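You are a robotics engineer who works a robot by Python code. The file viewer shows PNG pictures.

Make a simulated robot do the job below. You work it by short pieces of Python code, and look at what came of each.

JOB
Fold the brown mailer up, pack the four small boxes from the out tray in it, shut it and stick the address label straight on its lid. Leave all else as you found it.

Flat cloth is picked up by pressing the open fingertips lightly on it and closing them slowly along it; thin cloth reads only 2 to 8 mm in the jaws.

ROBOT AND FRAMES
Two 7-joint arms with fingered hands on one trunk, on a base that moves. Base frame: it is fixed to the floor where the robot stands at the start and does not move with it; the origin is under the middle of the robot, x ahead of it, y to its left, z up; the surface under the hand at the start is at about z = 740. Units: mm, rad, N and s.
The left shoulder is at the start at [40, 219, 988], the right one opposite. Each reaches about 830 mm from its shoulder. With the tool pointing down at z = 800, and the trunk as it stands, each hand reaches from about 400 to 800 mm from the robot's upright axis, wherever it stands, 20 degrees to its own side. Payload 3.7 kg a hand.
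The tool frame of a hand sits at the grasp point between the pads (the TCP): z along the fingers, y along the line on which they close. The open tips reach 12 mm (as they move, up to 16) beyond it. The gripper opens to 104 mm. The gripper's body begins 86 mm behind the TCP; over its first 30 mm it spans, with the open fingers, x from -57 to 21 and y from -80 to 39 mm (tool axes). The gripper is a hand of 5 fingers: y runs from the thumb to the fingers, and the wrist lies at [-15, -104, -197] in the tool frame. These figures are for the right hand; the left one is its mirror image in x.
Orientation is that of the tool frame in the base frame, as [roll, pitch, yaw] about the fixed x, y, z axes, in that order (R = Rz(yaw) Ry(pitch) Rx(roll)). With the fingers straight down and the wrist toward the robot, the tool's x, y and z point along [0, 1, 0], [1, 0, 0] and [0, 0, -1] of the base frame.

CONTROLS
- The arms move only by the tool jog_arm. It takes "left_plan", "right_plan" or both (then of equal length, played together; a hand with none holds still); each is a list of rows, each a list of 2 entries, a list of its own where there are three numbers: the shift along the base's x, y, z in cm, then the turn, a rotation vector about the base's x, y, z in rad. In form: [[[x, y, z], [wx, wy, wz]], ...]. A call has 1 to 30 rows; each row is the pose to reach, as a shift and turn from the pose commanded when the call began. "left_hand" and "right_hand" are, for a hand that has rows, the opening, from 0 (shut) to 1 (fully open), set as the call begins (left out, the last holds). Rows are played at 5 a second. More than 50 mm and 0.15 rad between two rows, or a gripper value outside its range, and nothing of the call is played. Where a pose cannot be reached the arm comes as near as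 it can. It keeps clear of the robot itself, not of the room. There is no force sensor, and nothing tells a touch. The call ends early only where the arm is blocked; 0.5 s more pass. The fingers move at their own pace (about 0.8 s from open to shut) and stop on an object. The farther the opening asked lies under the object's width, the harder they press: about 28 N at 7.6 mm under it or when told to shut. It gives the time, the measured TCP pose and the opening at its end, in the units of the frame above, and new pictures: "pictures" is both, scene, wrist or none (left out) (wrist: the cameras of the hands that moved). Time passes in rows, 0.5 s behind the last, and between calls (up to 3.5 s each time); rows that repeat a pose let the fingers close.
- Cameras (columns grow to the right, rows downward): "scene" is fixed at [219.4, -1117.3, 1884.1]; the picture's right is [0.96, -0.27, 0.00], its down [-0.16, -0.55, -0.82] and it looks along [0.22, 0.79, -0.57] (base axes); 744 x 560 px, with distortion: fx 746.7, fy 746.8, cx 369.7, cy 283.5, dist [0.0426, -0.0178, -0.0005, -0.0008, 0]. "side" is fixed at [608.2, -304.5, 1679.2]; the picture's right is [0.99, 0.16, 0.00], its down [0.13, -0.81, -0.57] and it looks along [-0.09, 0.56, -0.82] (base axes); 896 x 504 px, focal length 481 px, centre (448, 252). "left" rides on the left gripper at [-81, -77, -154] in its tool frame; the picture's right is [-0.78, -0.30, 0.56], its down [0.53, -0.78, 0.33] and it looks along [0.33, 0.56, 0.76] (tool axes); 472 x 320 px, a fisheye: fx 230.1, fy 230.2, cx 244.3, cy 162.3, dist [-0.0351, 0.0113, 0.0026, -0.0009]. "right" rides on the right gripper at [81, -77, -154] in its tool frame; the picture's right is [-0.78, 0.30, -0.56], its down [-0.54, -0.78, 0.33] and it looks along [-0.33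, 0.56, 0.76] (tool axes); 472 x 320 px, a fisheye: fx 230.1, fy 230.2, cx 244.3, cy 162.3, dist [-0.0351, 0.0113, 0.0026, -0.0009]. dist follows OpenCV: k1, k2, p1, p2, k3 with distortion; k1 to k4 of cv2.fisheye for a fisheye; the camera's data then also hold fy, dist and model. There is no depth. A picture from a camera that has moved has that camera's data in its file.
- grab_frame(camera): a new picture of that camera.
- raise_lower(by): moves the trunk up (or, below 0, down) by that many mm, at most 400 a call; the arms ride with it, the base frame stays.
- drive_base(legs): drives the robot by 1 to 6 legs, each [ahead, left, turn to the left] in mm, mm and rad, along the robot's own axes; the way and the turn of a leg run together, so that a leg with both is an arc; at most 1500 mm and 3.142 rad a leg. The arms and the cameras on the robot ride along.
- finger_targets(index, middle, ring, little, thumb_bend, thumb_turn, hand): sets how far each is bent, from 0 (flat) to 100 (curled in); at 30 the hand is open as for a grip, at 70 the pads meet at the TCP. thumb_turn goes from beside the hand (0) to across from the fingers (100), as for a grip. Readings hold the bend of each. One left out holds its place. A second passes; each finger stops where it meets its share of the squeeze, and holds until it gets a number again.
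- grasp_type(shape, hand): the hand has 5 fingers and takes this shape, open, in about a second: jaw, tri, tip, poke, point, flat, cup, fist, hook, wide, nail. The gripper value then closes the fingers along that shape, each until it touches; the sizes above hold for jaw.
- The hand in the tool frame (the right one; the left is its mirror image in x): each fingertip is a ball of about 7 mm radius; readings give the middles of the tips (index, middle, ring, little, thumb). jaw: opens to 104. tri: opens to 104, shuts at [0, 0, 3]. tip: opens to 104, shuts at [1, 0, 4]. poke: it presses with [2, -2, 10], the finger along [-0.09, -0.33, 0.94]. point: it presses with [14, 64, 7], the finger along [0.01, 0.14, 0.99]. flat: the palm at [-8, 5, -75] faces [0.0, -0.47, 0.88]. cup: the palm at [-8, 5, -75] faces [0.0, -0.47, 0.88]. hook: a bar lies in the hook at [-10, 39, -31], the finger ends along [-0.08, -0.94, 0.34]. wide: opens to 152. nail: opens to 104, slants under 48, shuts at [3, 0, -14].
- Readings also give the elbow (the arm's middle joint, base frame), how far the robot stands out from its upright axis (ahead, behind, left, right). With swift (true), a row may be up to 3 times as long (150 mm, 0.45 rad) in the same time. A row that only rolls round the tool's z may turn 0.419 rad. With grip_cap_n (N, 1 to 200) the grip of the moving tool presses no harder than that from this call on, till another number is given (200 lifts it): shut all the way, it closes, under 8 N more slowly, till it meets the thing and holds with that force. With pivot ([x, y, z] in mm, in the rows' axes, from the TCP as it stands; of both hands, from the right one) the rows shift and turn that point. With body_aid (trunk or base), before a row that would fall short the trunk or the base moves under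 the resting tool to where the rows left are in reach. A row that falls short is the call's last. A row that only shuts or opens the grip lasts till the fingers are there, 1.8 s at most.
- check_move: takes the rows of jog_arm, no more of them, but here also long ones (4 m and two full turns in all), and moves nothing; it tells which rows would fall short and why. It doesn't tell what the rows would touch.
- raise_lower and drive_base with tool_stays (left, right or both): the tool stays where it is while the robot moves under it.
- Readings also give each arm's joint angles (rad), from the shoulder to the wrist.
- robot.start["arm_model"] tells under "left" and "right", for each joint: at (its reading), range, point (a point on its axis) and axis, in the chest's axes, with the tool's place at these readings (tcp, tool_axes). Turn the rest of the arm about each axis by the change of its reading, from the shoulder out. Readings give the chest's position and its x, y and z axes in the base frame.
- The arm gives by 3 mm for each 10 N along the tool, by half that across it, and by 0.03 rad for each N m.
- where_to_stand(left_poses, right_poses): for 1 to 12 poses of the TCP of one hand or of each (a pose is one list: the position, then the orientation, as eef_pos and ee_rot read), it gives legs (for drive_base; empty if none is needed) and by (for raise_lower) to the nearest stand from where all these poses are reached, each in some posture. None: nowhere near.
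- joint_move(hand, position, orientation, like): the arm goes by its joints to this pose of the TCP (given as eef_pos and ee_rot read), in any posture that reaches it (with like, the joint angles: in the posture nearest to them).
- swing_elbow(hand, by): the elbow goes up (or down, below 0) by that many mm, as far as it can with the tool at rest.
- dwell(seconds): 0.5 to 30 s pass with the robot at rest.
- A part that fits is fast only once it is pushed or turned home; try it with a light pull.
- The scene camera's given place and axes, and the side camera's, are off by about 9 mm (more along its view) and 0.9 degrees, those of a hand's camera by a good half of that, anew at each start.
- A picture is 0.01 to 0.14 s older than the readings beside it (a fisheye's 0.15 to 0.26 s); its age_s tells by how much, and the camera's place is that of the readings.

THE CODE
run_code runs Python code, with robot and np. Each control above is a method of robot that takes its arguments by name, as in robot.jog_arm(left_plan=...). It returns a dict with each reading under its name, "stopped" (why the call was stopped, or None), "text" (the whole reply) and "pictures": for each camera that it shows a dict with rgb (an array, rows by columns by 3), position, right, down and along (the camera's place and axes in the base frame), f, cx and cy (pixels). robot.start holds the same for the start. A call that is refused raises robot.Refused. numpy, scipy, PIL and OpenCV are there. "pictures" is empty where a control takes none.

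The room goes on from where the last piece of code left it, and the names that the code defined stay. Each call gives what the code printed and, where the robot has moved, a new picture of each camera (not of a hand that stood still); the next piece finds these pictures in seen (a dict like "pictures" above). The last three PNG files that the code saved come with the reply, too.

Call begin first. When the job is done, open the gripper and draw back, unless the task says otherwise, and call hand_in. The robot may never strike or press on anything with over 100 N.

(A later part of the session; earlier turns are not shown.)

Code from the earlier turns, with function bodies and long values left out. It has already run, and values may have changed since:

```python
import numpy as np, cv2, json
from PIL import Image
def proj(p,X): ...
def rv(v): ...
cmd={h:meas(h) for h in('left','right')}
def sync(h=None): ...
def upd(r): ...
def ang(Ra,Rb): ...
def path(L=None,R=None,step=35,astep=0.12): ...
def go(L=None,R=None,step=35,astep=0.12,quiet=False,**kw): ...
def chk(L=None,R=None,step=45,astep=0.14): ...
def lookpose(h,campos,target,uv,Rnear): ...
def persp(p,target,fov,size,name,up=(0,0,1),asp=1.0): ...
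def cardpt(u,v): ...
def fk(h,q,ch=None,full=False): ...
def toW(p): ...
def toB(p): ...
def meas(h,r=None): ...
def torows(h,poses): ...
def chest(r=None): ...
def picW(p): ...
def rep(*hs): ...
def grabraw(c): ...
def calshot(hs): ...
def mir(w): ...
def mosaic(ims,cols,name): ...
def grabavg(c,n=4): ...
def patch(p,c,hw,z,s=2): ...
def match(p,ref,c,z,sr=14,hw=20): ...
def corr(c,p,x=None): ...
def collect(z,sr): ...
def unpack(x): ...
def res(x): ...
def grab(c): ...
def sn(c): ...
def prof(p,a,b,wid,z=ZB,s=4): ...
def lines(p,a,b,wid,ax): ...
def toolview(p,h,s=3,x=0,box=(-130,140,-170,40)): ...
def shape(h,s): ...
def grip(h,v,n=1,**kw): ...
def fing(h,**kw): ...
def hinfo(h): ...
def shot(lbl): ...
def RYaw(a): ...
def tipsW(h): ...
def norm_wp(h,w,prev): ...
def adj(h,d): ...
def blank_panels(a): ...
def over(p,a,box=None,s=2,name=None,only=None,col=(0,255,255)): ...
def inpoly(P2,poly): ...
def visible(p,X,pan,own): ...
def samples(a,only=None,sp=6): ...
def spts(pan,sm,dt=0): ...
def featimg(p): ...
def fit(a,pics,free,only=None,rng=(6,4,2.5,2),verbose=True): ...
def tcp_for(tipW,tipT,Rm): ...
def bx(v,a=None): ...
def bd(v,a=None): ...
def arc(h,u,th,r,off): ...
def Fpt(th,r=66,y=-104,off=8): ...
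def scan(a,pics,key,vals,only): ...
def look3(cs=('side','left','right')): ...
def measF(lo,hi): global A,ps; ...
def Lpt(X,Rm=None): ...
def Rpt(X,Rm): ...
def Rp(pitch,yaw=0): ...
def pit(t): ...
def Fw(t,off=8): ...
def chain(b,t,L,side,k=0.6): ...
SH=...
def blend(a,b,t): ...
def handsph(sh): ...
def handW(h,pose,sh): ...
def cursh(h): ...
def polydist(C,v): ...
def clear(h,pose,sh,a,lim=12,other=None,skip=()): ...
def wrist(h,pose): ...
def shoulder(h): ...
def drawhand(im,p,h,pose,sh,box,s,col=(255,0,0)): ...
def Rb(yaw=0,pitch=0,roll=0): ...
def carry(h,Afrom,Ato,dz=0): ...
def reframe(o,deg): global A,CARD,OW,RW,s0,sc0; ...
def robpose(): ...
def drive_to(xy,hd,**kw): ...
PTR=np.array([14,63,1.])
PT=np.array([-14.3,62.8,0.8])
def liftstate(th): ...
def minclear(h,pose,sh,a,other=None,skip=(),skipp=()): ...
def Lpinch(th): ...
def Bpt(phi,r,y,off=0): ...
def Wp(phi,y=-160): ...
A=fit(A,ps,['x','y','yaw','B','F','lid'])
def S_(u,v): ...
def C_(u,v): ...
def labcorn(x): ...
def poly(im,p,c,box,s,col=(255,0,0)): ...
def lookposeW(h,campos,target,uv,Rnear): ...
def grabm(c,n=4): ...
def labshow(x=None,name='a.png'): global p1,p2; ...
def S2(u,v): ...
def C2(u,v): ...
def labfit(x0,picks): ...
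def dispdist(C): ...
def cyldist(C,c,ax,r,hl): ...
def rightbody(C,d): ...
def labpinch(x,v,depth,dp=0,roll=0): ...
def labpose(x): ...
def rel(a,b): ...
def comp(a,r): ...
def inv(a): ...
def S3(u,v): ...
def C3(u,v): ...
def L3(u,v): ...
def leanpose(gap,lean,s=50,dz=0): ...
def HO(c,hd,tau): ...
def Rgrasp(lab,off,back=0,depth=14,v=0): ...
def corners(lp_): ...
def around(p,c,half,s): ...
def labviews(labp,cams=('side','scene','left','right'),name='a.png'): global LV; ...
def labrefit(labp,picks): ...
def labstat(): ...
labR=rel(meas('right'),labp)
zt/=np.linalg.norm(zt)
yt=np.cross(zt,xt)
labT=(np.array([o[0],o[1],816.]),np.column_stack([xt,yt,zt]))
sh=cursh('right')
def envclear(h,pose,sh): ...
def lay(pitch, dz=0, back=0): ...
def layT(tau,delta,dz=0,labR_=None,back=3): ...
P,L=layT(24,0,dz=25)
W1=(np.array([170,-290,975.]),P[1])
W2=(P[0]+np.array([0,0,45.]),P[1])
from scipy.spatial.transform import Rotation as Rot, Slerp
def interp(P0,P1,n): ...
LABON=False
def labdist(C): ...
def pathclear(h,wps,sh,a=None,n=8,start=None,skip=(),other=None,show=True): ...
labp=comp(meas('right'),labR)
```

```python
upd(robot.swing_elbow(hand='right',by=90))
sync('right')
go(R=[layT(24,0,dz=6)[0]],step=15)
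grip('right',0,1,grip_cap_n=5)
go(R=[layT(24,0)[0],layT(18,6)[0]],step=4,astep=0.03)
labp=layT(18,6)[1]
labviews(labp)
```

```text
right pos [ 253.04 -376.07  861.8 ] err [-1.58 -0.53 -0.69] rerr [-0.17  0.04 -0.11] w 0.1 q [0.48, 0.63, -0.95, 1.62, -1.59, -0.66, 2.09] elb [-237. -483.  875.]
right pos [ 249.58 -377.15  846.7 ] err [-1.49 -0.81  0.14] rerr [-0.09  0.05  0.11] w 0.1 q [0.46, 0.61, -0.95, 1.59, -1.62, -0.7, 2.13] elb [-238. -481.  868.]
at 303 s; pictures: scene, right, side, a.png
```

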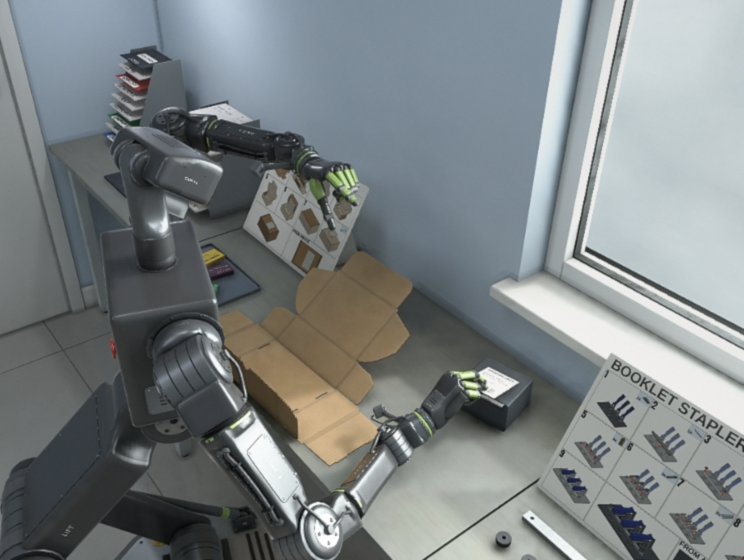

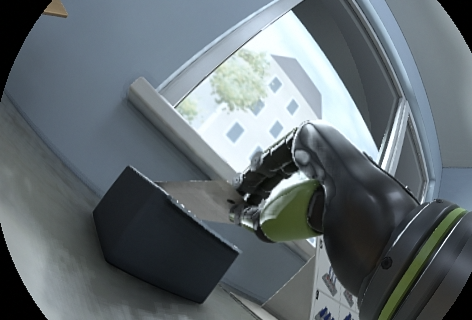

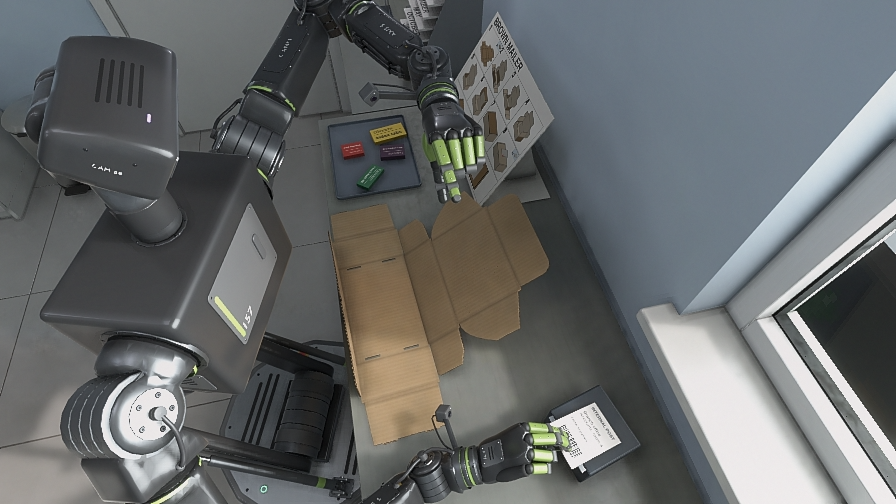

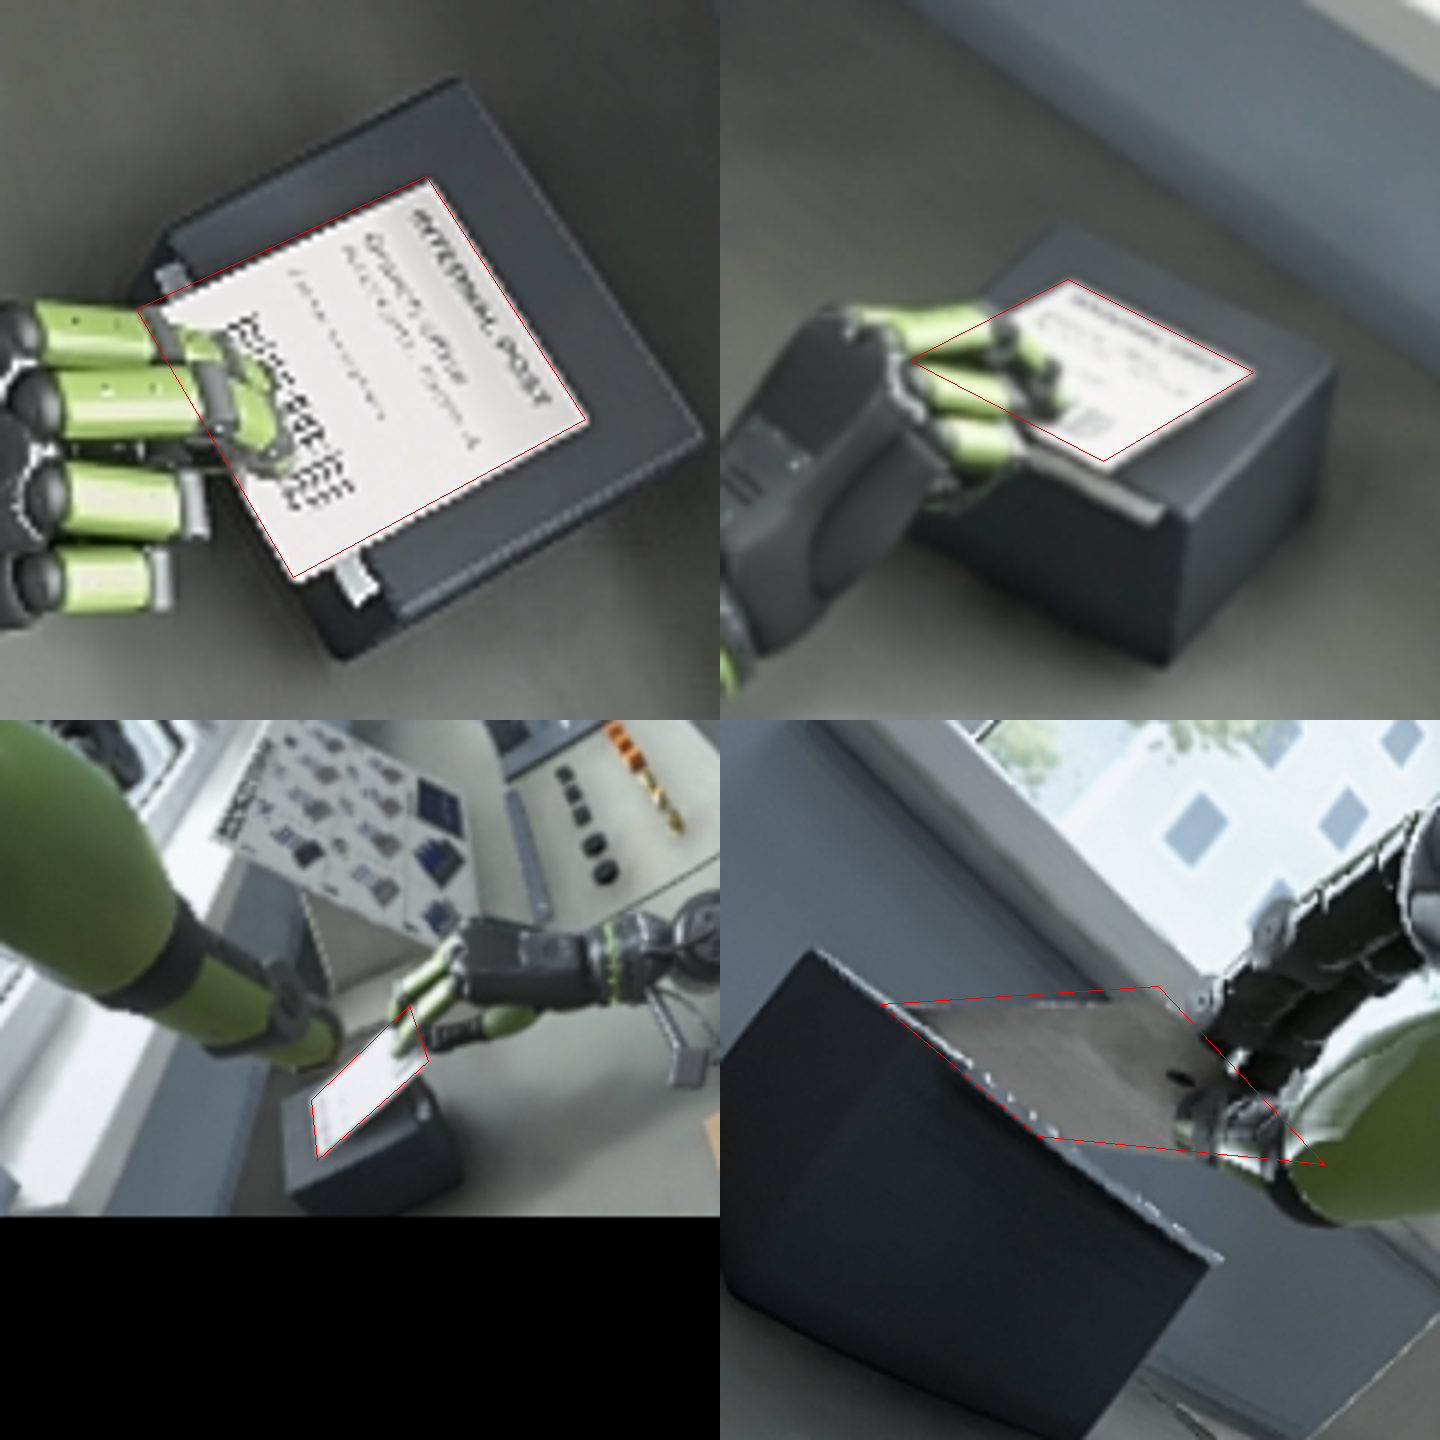

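```python
go(R=[layT(14,11)[0],layT(10,17)[0]],step=3,astep=0.03)
labp=layT(10,17)[1]
hinfo('right')
labviews(labp)
```

```text
right pos [ 246.71 -378.36  833.2 ] err [-1.31 -1.31  0.15] rerr [-0.28  0.28  0.19] w 0.1 q [0.43, 0.6, -0.92, 1.61, -1.52, -0.67, 2.07] elb [-245. -475.  863.]
right tri w 0.1 bend [70.0, 71.0, 100.0, 100.0, 70.0, 100.0] tips [[9.4, 5.2, 3.8], [-9.4, 4.2, 3.4], [-24.5, -5.0, -64.5], [-36.4, -5.1, -69.2], [-0.2, -6.8, 3.1]]
at 307 s; pictures: scene, right, side, a.png
```

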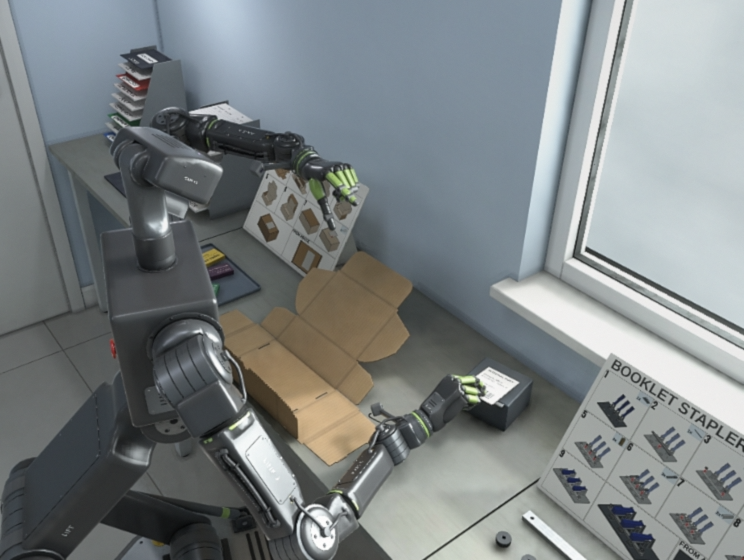

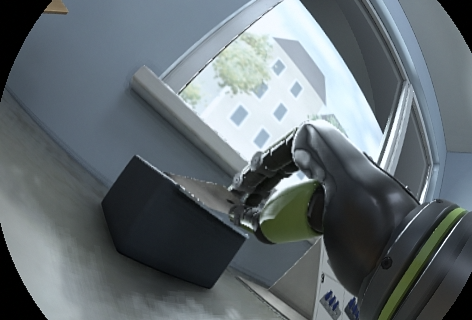

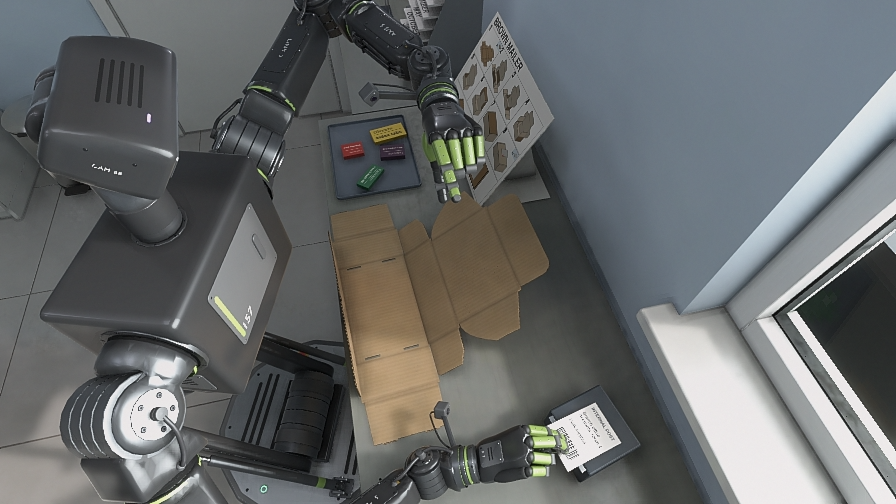

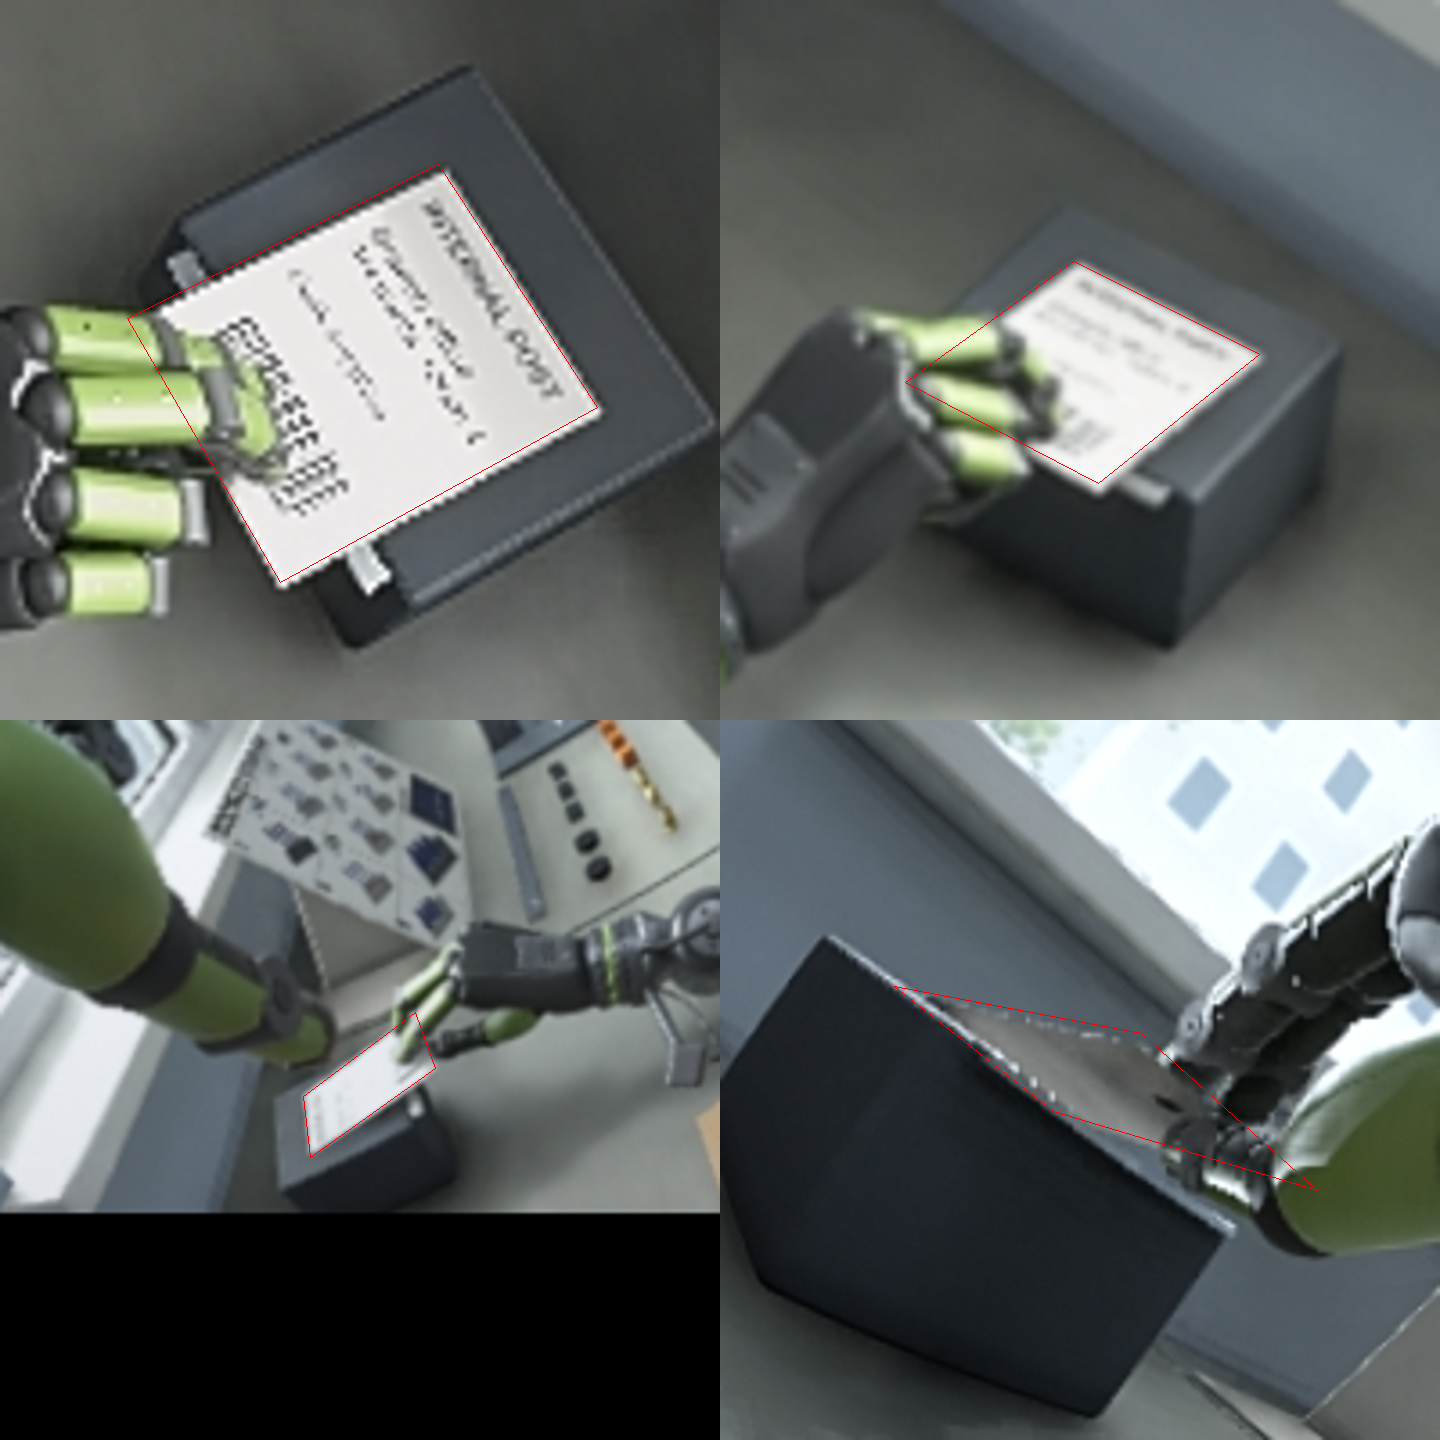

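```python
grip('right',0.12,2)
p0,R0=cmd['right']
Rn=rv(np.radians(4)*R0[:,0])@R0
Pn=(p0+np.array([0,0,-14.])+2*zt,Rn)
pathclear('right',[Pn],cursh('right'))
go(R=[Pn],step=3,astep=0.03)
grip('right',0.28,2)
hinfo('right')
labp=labT
labviews(labp)
```

```text
0 {'table': (20.5, 'wrist'), 'disp': (6.5, 'idx3')}
right pos [ 248.44 -377.55  816.8 ] err [-1.53 -0.95 -2.25] rerr [-0.07  0.14  0.26] w 12.3 q [0.43, 0.59, -0.93, 1.61, -1.41, -0.65, 1.99] elb [-242. -472.  864.]
right tri w 27.2 bend [59.0, 59.0, 95.0, 96.0, 59.0, 100.0] tips [[9.0, 20.7, 4.0], [-8.2, 22.1, 3.4], [-24.1, -7.4, -55.4], [-37.4, -9.0, -61.3], [-0.5, -22.6, 2.8]]
at 313 s; pictures: scene, right, side, a.png
```

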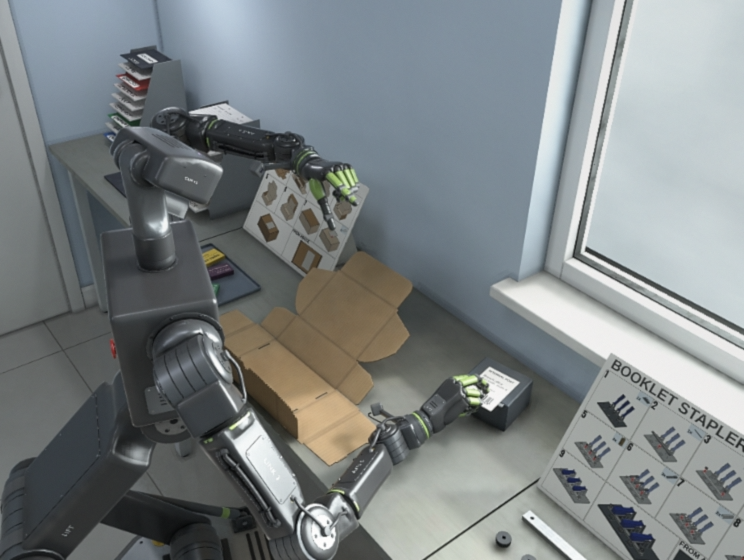

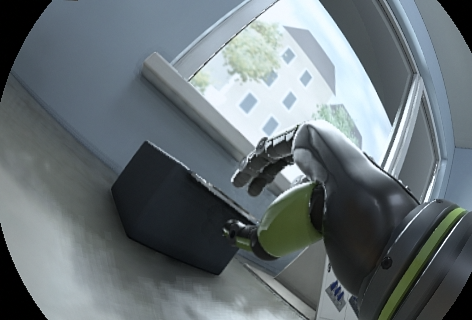

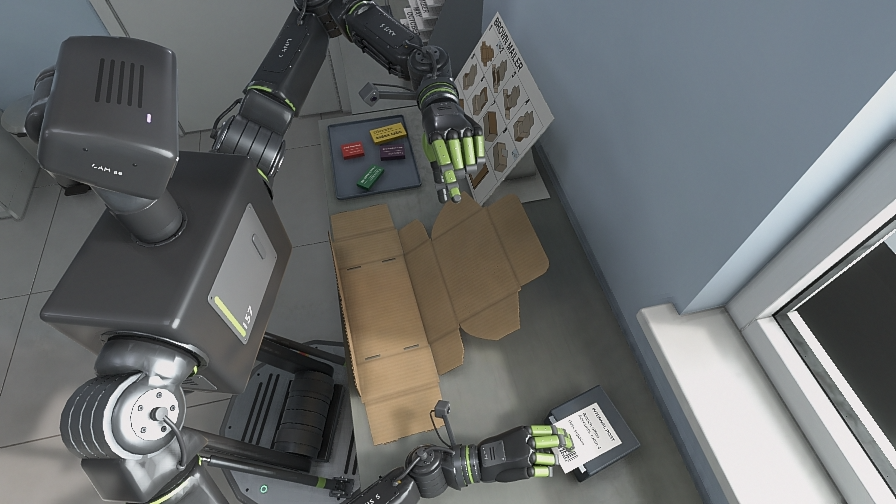

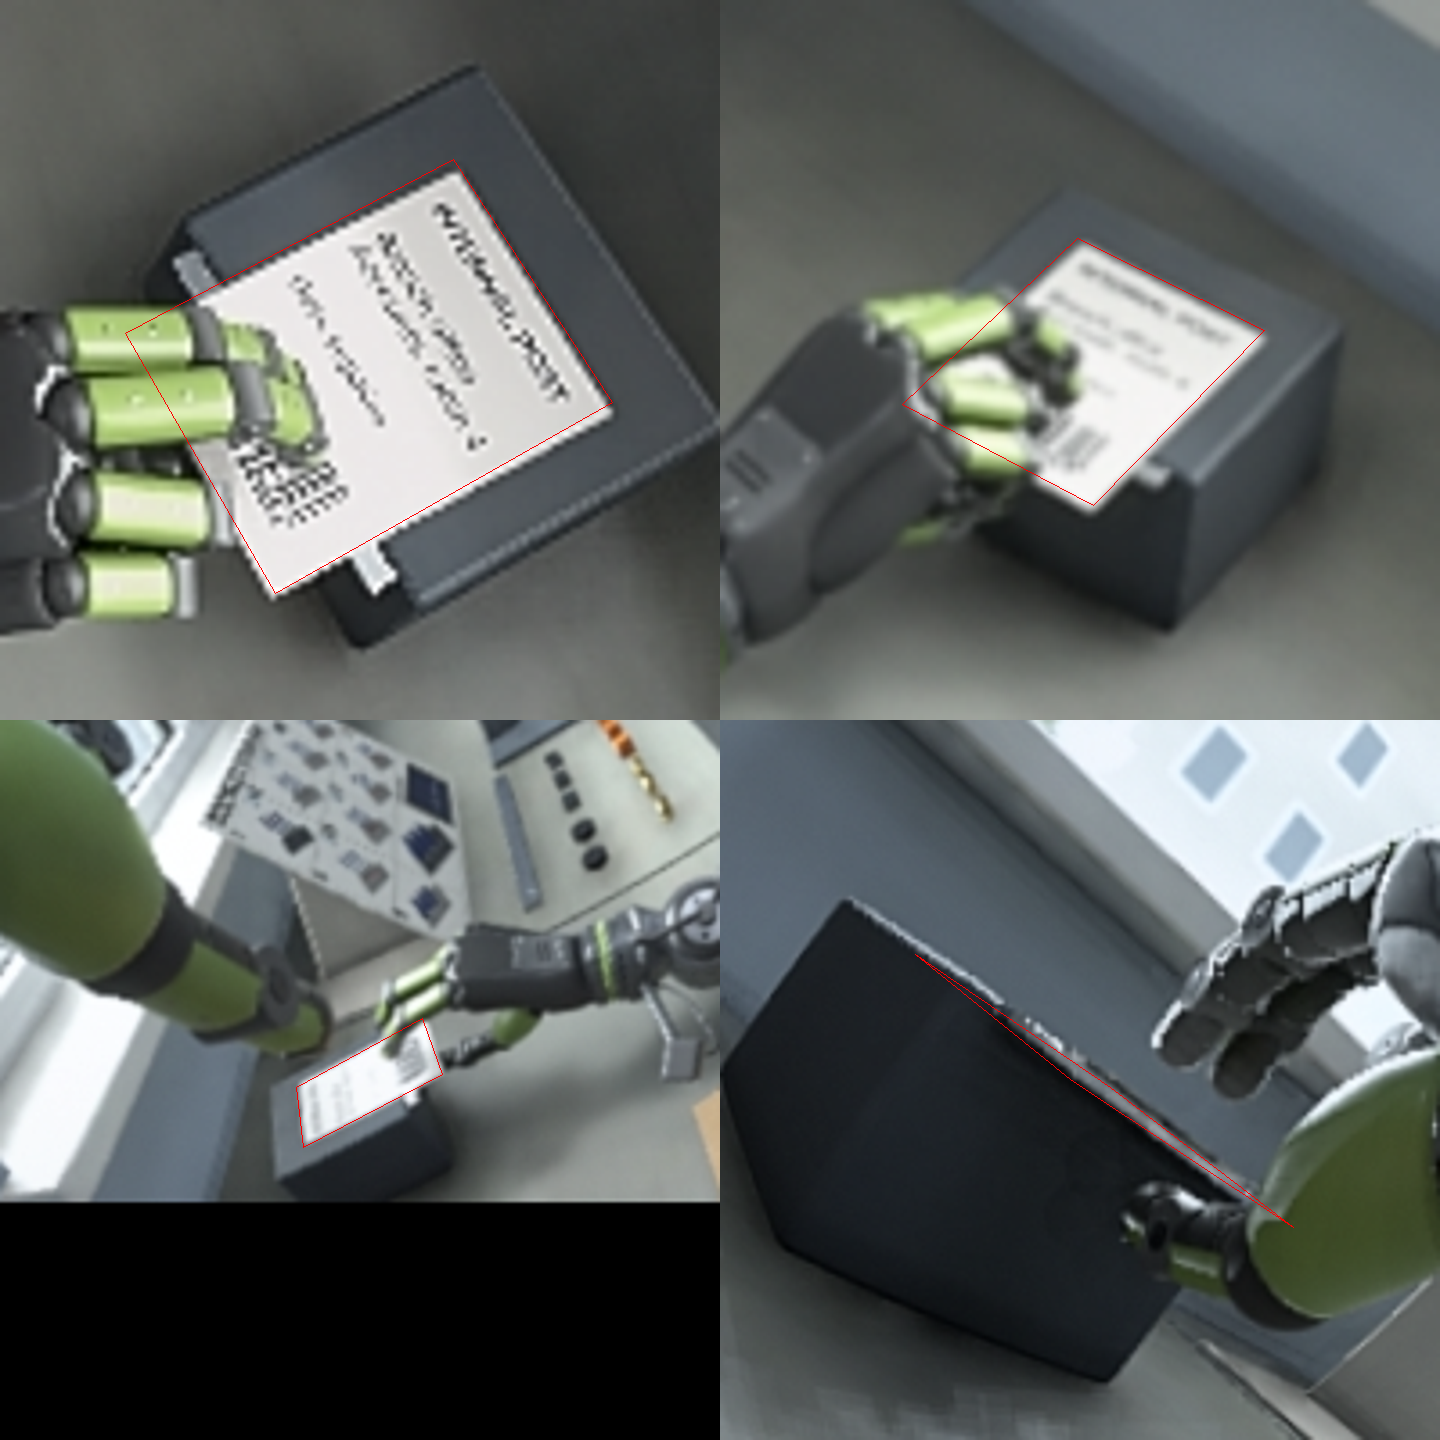

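```python
LABON=True
p0,R0=cmd['right']
wps=[p0-55*zt+np.array([0,0,2.]),p0-80*zt+np.array([0,20,150.])]
pathclear('right',wps,cursh('right'),A)
go(R=wps[:1],step=10,quiet=True)
go(R=wps[1:],step=30,grip_cap_n=200)
p=grabm('side'); q=grabm('scene')
A=fit(A,[p,q],['x','y','yaw','F','B'])
print(A)
over(p,A,box=(300,160,680,500),s=3,name='a.png')
```

```text
0 {'table': (22.0, 'wrist'), 'disp': (13.8, 'idx3'), 'label': (8.5, 'th3'), 'box': (np.float64(22.01074087171935), 'table')}
1 {'table': (42.3, 'wrist'), 'label': (39.3, 'idx3'), 'box': (np.float64(42.26074087171935), 'table')}
right pos [ 172.52 -375.54  966.7 ] err [ 0.48 -0.86 -2.35] rerr [-0.07  0.14  0.26] w 27.2 q [0.46, 0.9, -0.84, 2.23, -0.76, -0.81, 1.44] elb [-286. -539.  923.]
{'x': -5.5, 'y': -3.2, 'yaw': 3.0, 'F': 89.9, 'B': 33.4} n [638, 500] med 0.47
{'x': np.float64(-5.479688763057353), 'y': np.float64(-3.1867420218328313), 'yaw': np.float64(3.008877092300052), 'F': np.float64(89.92888779247976), 'B': np.float64(33.36423316994581), 'lid': np.float64(-0.29281400008341735)}
at 320 s; pictures: scene, right, side, a.png
```

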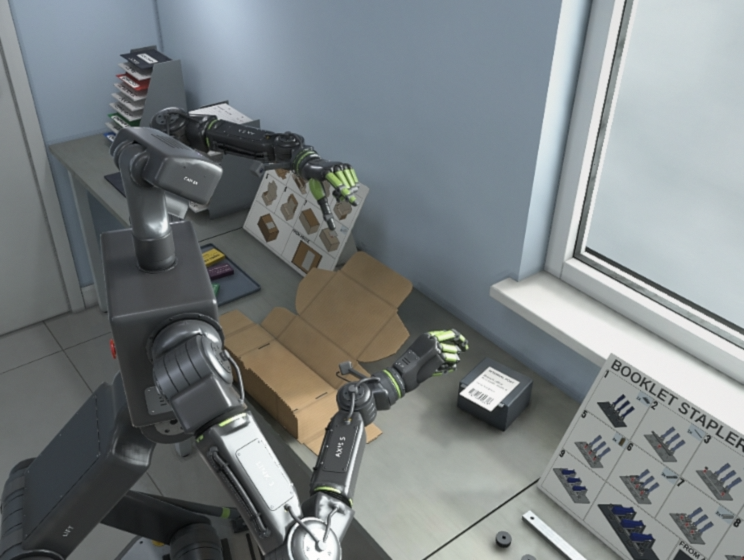

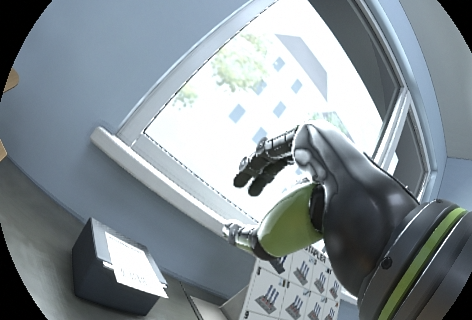

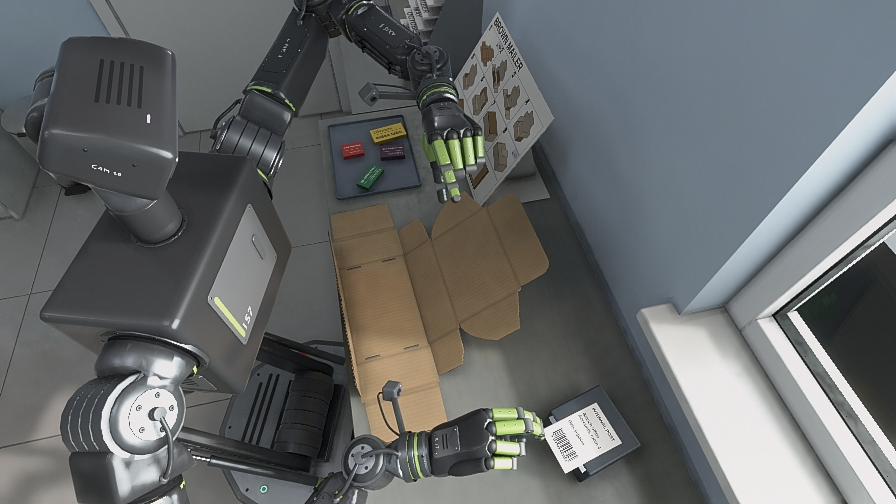

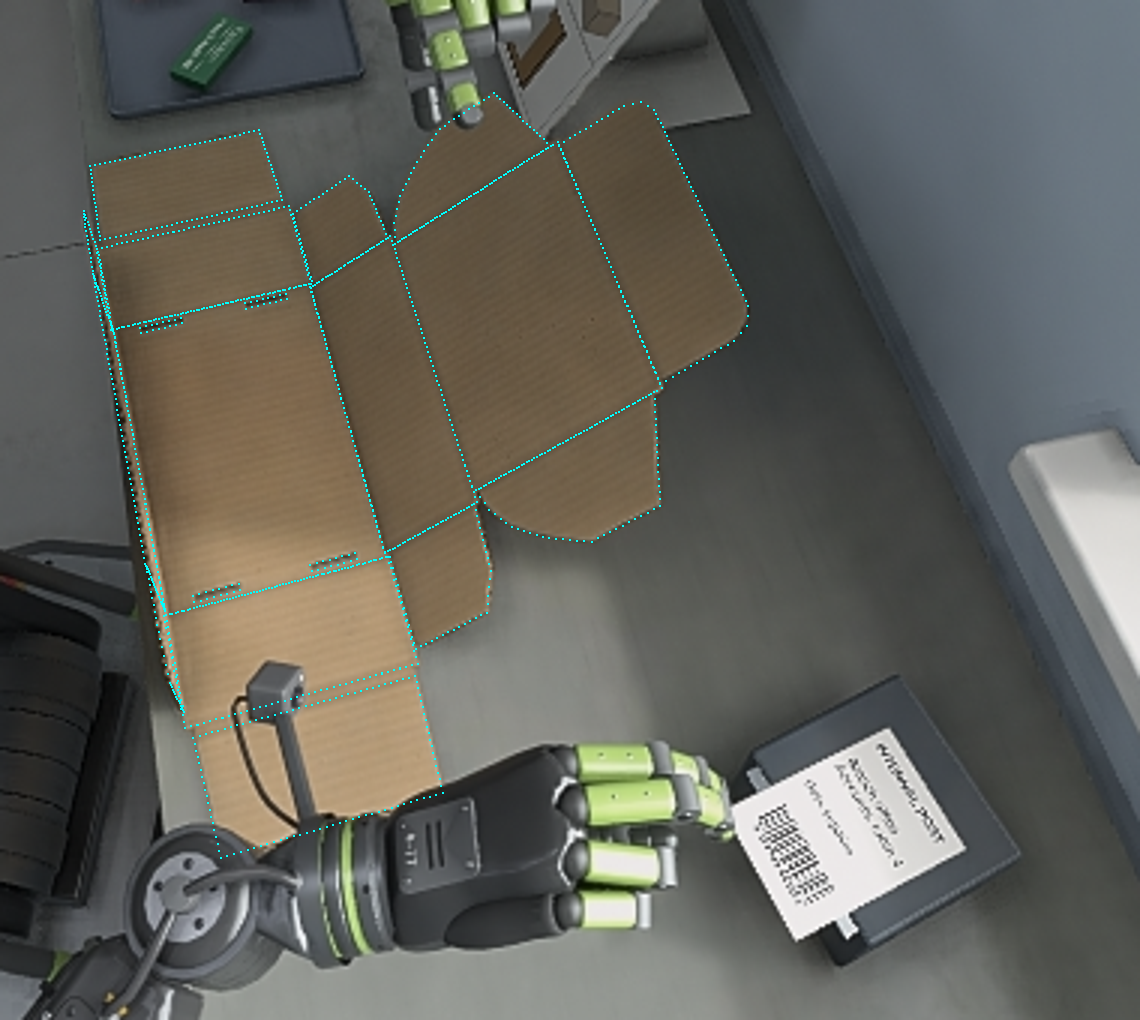

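```python
labT=(labT[0]+np.array([-1,-2,0.]),labT[1])
print('PTR',PTR,'PT',PT)
for phi,y in ((24,-228),(24,-200),(24,-160),(33,-160),(60,-160),(90,-160),(112,-160)):
    P=Wp(phi,y)
    tip=P[0]+P[1]@PTR
    r=pathclear('right',[P],SH['point'],dict(A,B=max(33,phi-15)),n=1,start=P,show=False)[0]
    print(phi,y,'tip',tip,'toolz',P[1][:,2],'tooly',P[1][:,1],'wrist',wrist('right',P),{k:v for k,v in r.items() if v[0]<60})
print(Rb(0,0,0),Rb(90,0,0),Rb(0,-30,0),Rb(0,0,30),sep='\n')
print({k:np.shape(v) for k,v in SH.items()} )
print(SH['point'])
```

```text
PTR [14. 63.  1.] PT [-14.3  62.8   0.8]
24 -228 tip [ 235.43 -218.84  808.93] toolz [ 0.31  0.67 -0.67] tooly [0.28 0.61 0.74] wrist [ 152.34 -465.74  817.31] {'table': (29.3, 'wrist'), 'disp': (-1.0, 'lit1'), 'label': (-9.6, 'palm'), 'box': (np.float64(29.30769359798785), 'table')}
24 -200 tip [ 233.96 -190.88  808.93] toolz [ 0.31  0.67 -0.67] tooly [0.28 0.61 0.74] wrist [ 150.88 -437.78  817.31] {'table': (29.3, 'wrist'), 'disp': (7.4, 'palm'), 'label': (-7.2, 'palm'), 'box': (np.float64(25.94513374916585), 'WR-idx3')}
24 -160 tip [ 231.86 -150.93  808.93] toolz [ 0.31  0.67 -0.67] tooly [0.28 0.61 0.74] wrist [ 148.78 -397.83  817.31] {'table': (29.3, 'wrist'), 'disp': (28.0, 'palm'), 'label': (7.7, 'flange'), 'box': (np.float64(1.4030662890381056), 'WR-idx2')}
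33 -160 tip [ 219.38 -151.59  831.95] toolz [ 0.29  0.68 -0.67] tooly [0.26 0.62 0.74] wrist [ 144.32 -401.05  840.34] {'table': (52.3, 'wrist'), 'disp': (39.6, 'palm'), 'label': (17.6, 'flange'), 'box': (np.float64(-7.7487387748491905), 'WR-idx3')}
60 -160 tip [ 162.9  -154.56  885.63] toolz [ 0.17  0.72 -0.67] tooly [0.15 0.65 0.74] wrist [ 132.38 -413.27  894.01] {'box': (np.float64(35.444396328736204), 'WR-idx3')}
90 -160 tip [  79.51 -158.94  908.  ] toolz [ 0.03  0.74 -0.67] tooly [0.02 0.67 0.74] wrist [  99.5  -418.68  916.38] {'box': (np.float64(32.78235776516681), 'WR-mid1')}
112 -160 tip [  17.04 -162.22  895.84] toolz [ 0.03  0.74 -0.67] tooly [0.02 0.67 0.74] wrist [  37.03 -421.96  904.22] {'box': (np.float64(33.68632900962272), 'WR-mid1')}
[[-0.05  1.    0.  ]
 [ 1.    0.05  0.  ]
 [ 0.    0.   -1.  ]]
[[-1.   -0.05  0.  ]
 [-0.05  1.    0.  ]
 [ 0.    0.   -1.  ]]
[[-0.05  0.86  0.5 ]
 [ 1.    0.05  0.03]
 [ 0.    0.5  -0.87]]
[[-0.05  1.   -0.03]
 [ 0.86  0.05  0.5 ]
 [ 0.5   0.   -0.87]]
{'point': (5, 3), 'flat': (5, 3), 'jaw1': (5, 3), 'jaw0': (5, 3), 'poke': (5, 3), 'nail': (5, 3), 'tip1': (5, 3), 'tip0': (5, 3), 'wide': (5, 3), 'tri0': (5, 3)}
[[14, 63, 1], [-10.5, -7.5, -57.5], [-25, -10, -63], [-37, -10, -67], [18, 31, -27]]
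at 320 s; pictures: none, as the robot has not moved
```

```python
print(bx([-400,-20,0]))
drive_to(bx([-400,-20,0])[:2],A['yaw'])
print(robpose(),shoulder('left'),shoulder('right'))
print(meas('left'),meas('right'),sep='\n')
def Rzy(z,y):
    z=np.array(z,float);z/=np.linalg.norm(z);y=np.array(y,float);y-=z*(y@z);y/=np.linalg.norm(y)
    return np.column_stack([np.cross(y,z),y,z])
def Rdir(az,el,roll,a=None):
    # tool z at azimuth az (box frame, 0=+x, 90=+y), el below level; roll 0: tool y up; roll>0 turns about tool z
    z=bd([np.cos(np.radians(az))*np.cos(np.radians(el)),np.sin(np.radians(az))*np.cos(np.radians(el)),-np.sin(np.radians(el))],a)
    h=bd([np.cos(np.radians(az)),np.sin(np.radians(az)),0],a)
    y=h*np.sin(np.radians(el))+np.array([0,0,1.])*np.cos(np.radians(el))
    return rv(np.radians(roll)*z)@Rzy(z,y)
print(Rdir(90,20,90))
res=[]
for az in (55,65,75,85,95):
  for el in (15,25,35):
    for ro in (45,60,75,90):
      R=Rdir(az,el,ro)
      P=(tcp_for(Bpt(24,167,-158),PTR,R),R); P0=(tcp_for(Bpt(24,167,-200),PTR,R),R)
      r=pathclear('right',[P],SH['point'],A,n=3,start=P0,show=False)[0]
      res.append((min(r['table'][0]-10,r['label'][0]-25,r['disp'][0]-20,r['box'][0]),az,el,ro,r))
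res.sort(key=lambda t:-t[0])
for t in res[:10]: print(t)
```

```text
[-403.88  -44.16  741.  ]
robot (array([-405.07,  -47.43]), np.float64(3.1674387652693063)) chest [-404.97  -44.77 1103.9 ]
(array([-405.07,  -47.43]), np.float64(3.1674387652693063)) [-378.42  175.96 1103.71] [-355.02 -261.41 1104.06]
(array([ -25.27,   83.61, 1156.8 ]), array([[ 0.94,  0.24,  0.25],
       [ 0.35, -0.6 , -0.72],
       [-0.02,  0.76, -0.65]]))
(array([ 128.64, -176.61,  967.7 ]), array([[-0.23,  0.39,  0.89],
       [ 0.97,  0.19,  0.17],
       [-0.1 ,  0.9 , -0.42]]))
[[-0.02  1.   -0.05]
 [ 0.34  0.05  0.94]
 [ 0.94 -0.   -0.34]]
(np.float64(2.6452063288973955), 95, 25, 75, {'table': (22.8, 'lit1'), 'disp': (32.9, 'lit1'), 'label': (39.1, 'palm'), 'wall': (239.8, 'palm'), 'box': (np.float64(2.6452063288973955), 'WR-th3')})
(np.float64(2.5063886069563273), 75, 35, 45, {'table': (21.0, 'wrist'), 'disp': (32.3, 'lit1'), 'label': (38.5, 'palm'), 'wall': (239.8, 'idx3'), 'box': (np.float64(2.5063886069563273), 'WR-idx2')})
(np.float64(1.7032048948328449), 85, 35, 60, {'table': (29.6, 'lit2'), 'disp': (31.6, 'lit1'), 'label': (35.9, 'palm'), 'wall': (239.8, 'idx3'), 'box': (np.float64(1.7032048948328449), 'WR-th3')})
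(np.float64(0.5880182586622003), 95, 15, 90, {'table': (20.2, 'palm'), 'disp': (49.9, 'lit1'), 'label': (53.2, 'flange'), 'wall': (239.8, 'idx3'), 'box': (np.float64(0.5880182586622003), 'WR-th3')})
(np.float64(-0.040781379736329226), 95, 35, 75, {'table': (36.1, 'lit1'), 'disp': (30.7, 'lit1'), 'label': (32.0, 'palm'), 'wall': (239.4, 'palm'), 'box': (np.float64(-0.040781379736329226), 'WR-th3')})
(np.float64(-0.916548739869447), 65, 35, 45, {'table': (21.0, 'wrist'), 'disp': (49.1, 'palm'), 'label': (53.6, 'palm'), 'wall': (239.8, 'idx3'), 'box': (np.float64(-0.916548739869447), 'WR-idx2')})
(np.float64(-1.017243788090245), 85, 35, 90, {'table': (44.3, 'lit1'), 'disp': (63.0, 'lit1'), 'label': (62.2, 'lit1'), 'wall': (239.8, 'idx3'), 'box': (np.float64(-1.017243788090245), 'WR-idx2')})
(np.float64(-1.3783293312087614), 95, 25, 90, {'table': (31.9, 'lit1'), 'disp': (46.5, 'lit1'), 'label': (48.3, 'palm'), 'wall': (239.8, 'idx3'), 'box': (np.float64(-1.3783293312087614), 'WR-th3')})
(np.float64(-1.4550234318057391), 85, 25, 75, {'table': (22.8, 'lit1'), 'disp': (48.7, 'lit1'), 'label': (57.3, 'palm'), 'wall': (239.8, 'idx3'), 'box': (np.float64(-1.4550234318057391), 'WR-th3')})
(np.float64(-1.6658791101324668), 95, 35, 90, {'table': (44.3, 'lit1'), 'disp': (45.4, 'lit1'), 'label': (47.2, 'palm'), 'wall': (239.8, 'idx3'), 'box': (np.float64(-1.6658791101324668), 'WR-th3')})
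at 324 s; pictures: scene, right, left, side
```

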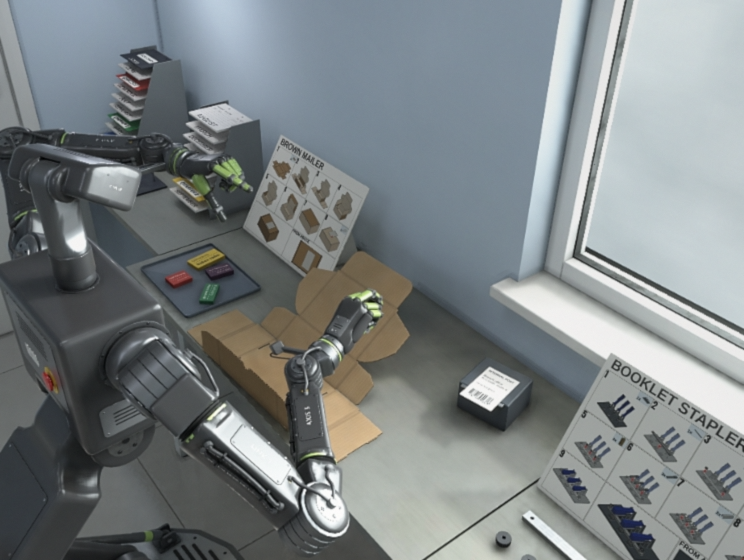

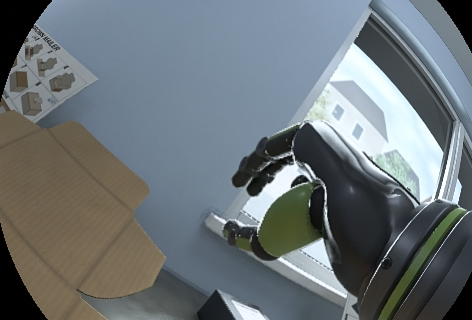

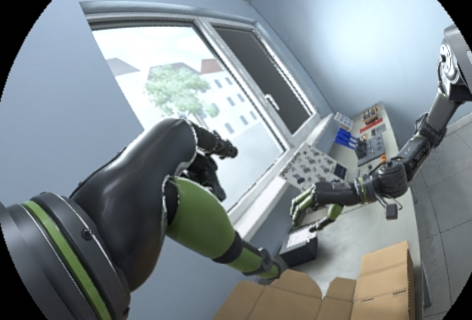

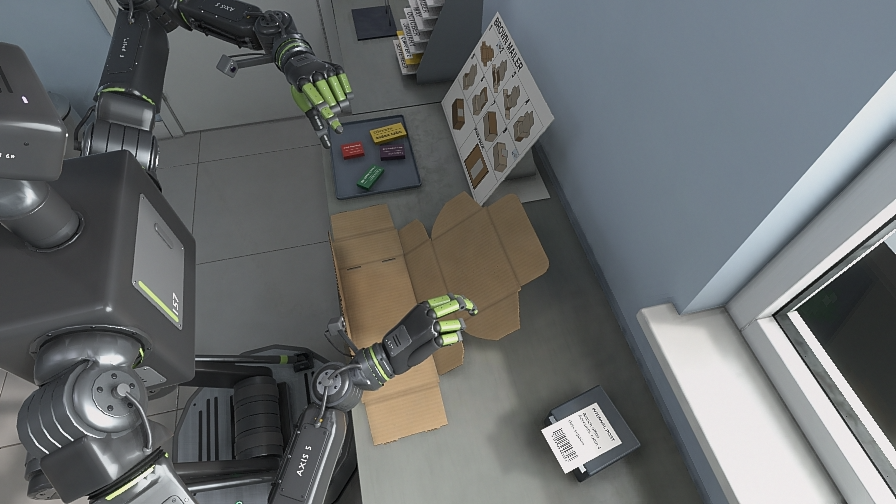

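```python
R1=Rdir(80,25,70)
P1=(tcp_for(bx([150,-200,200]),PTR,R1),R1)
pathclear('right',[P1],cursh('right'),A)
chk(R=[P1])
go(R=[P1])
shape('right','point')
upd(robot.dwell(seconds=0.6))
hinfo('right')
fing('right',thumb_turn=10,thumb_bend=30)
upd(robot.dwell(seconds=0.5))
hinfo('right')
print(SH['flat'])
p=grabm('scene');q=grabm('side')
c=meas('right')[0]
def handview(h,cams=('side','scene'),name='a.png',half=70):
    from PIL import ImageDraw
    ims=[]
    C,r,nm=handW(h,meas(h),cursh(h))
    for cam in cams:
        p=grabm(cam,2)
        uv=proj(p,C); c=proj(p,np.array([meas(h)[0]-40*meas(h)[1][:,2]]))[0]
        b=(int(c[0]-half),int(c[1]-half),int(c[0]+half),int(c[1]+half)); s=720/(2*half)
        im=Image.fromarray(p['rgb']).crop(b).resize((720,720),Image.LANCZOS); d=ImageDraw.Draw(im)
        for u,n in zip(uv,nm):
            if n not in('flange',):
                x,y=(u[0]+.5-b[0])*s,(u[1]+.5-b[1])*s; d.ellipse([x-1.5,y-1.5,x+1.5,y+1.5],fill=(255,0,0))
        ims.append(im)
    mosaic(ims,2,name)
from PIL import Image
handview('right')
```

```text
0 {}
every row is in reach
right fingertips at the last pose, as now bent (base frame): [[568.0, 32.0, 922.0], [576.0, 27.0, 908.0], [572.0, -41.0, 909.0], [578.0, -51.0, 902.0], [535.0, 12.0, 902.0]]
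right pos [  98.49 -205.92  909.1 ] err [-0.41 -2.05 -0.87] rerr [-0.02 -0.08  0.23] w 27.2 q [0.76, 1.25, -1.13, 1.88, 0.17, 0.2, 2.07] elb [-252. -552. 1027.]
right point w 96.1 bend [29.0, 100.0, 100.0, 100.0, 99.0, 87.0] tips [[14.4, 62.6, -0.4], [-9.8, -7.0, -56.6], [-25.1, -9.8, -62.3], [-37.2, -10.5, -66.9], [18.5, 31.0, -27.1]]
right fingers w 131.1 bend [29.0, 100.0, 100.0, 100.0, 31.0, 19.0] tips [[14.4, 62.6, -0.4], [-9.8, -7.0, -56.6], [-25.1, -9.8, -62.3], [-37.2, -10.5, -66.9], [99.7, -40.5, -55.0]]
[[12, 97, -25], [-10.5, 105.5, -19], [-33, 97.5, -24], [-55, 75, -37], [41, 56, -47]]
at 335 s; pictures: scene, right, side, a.png
```

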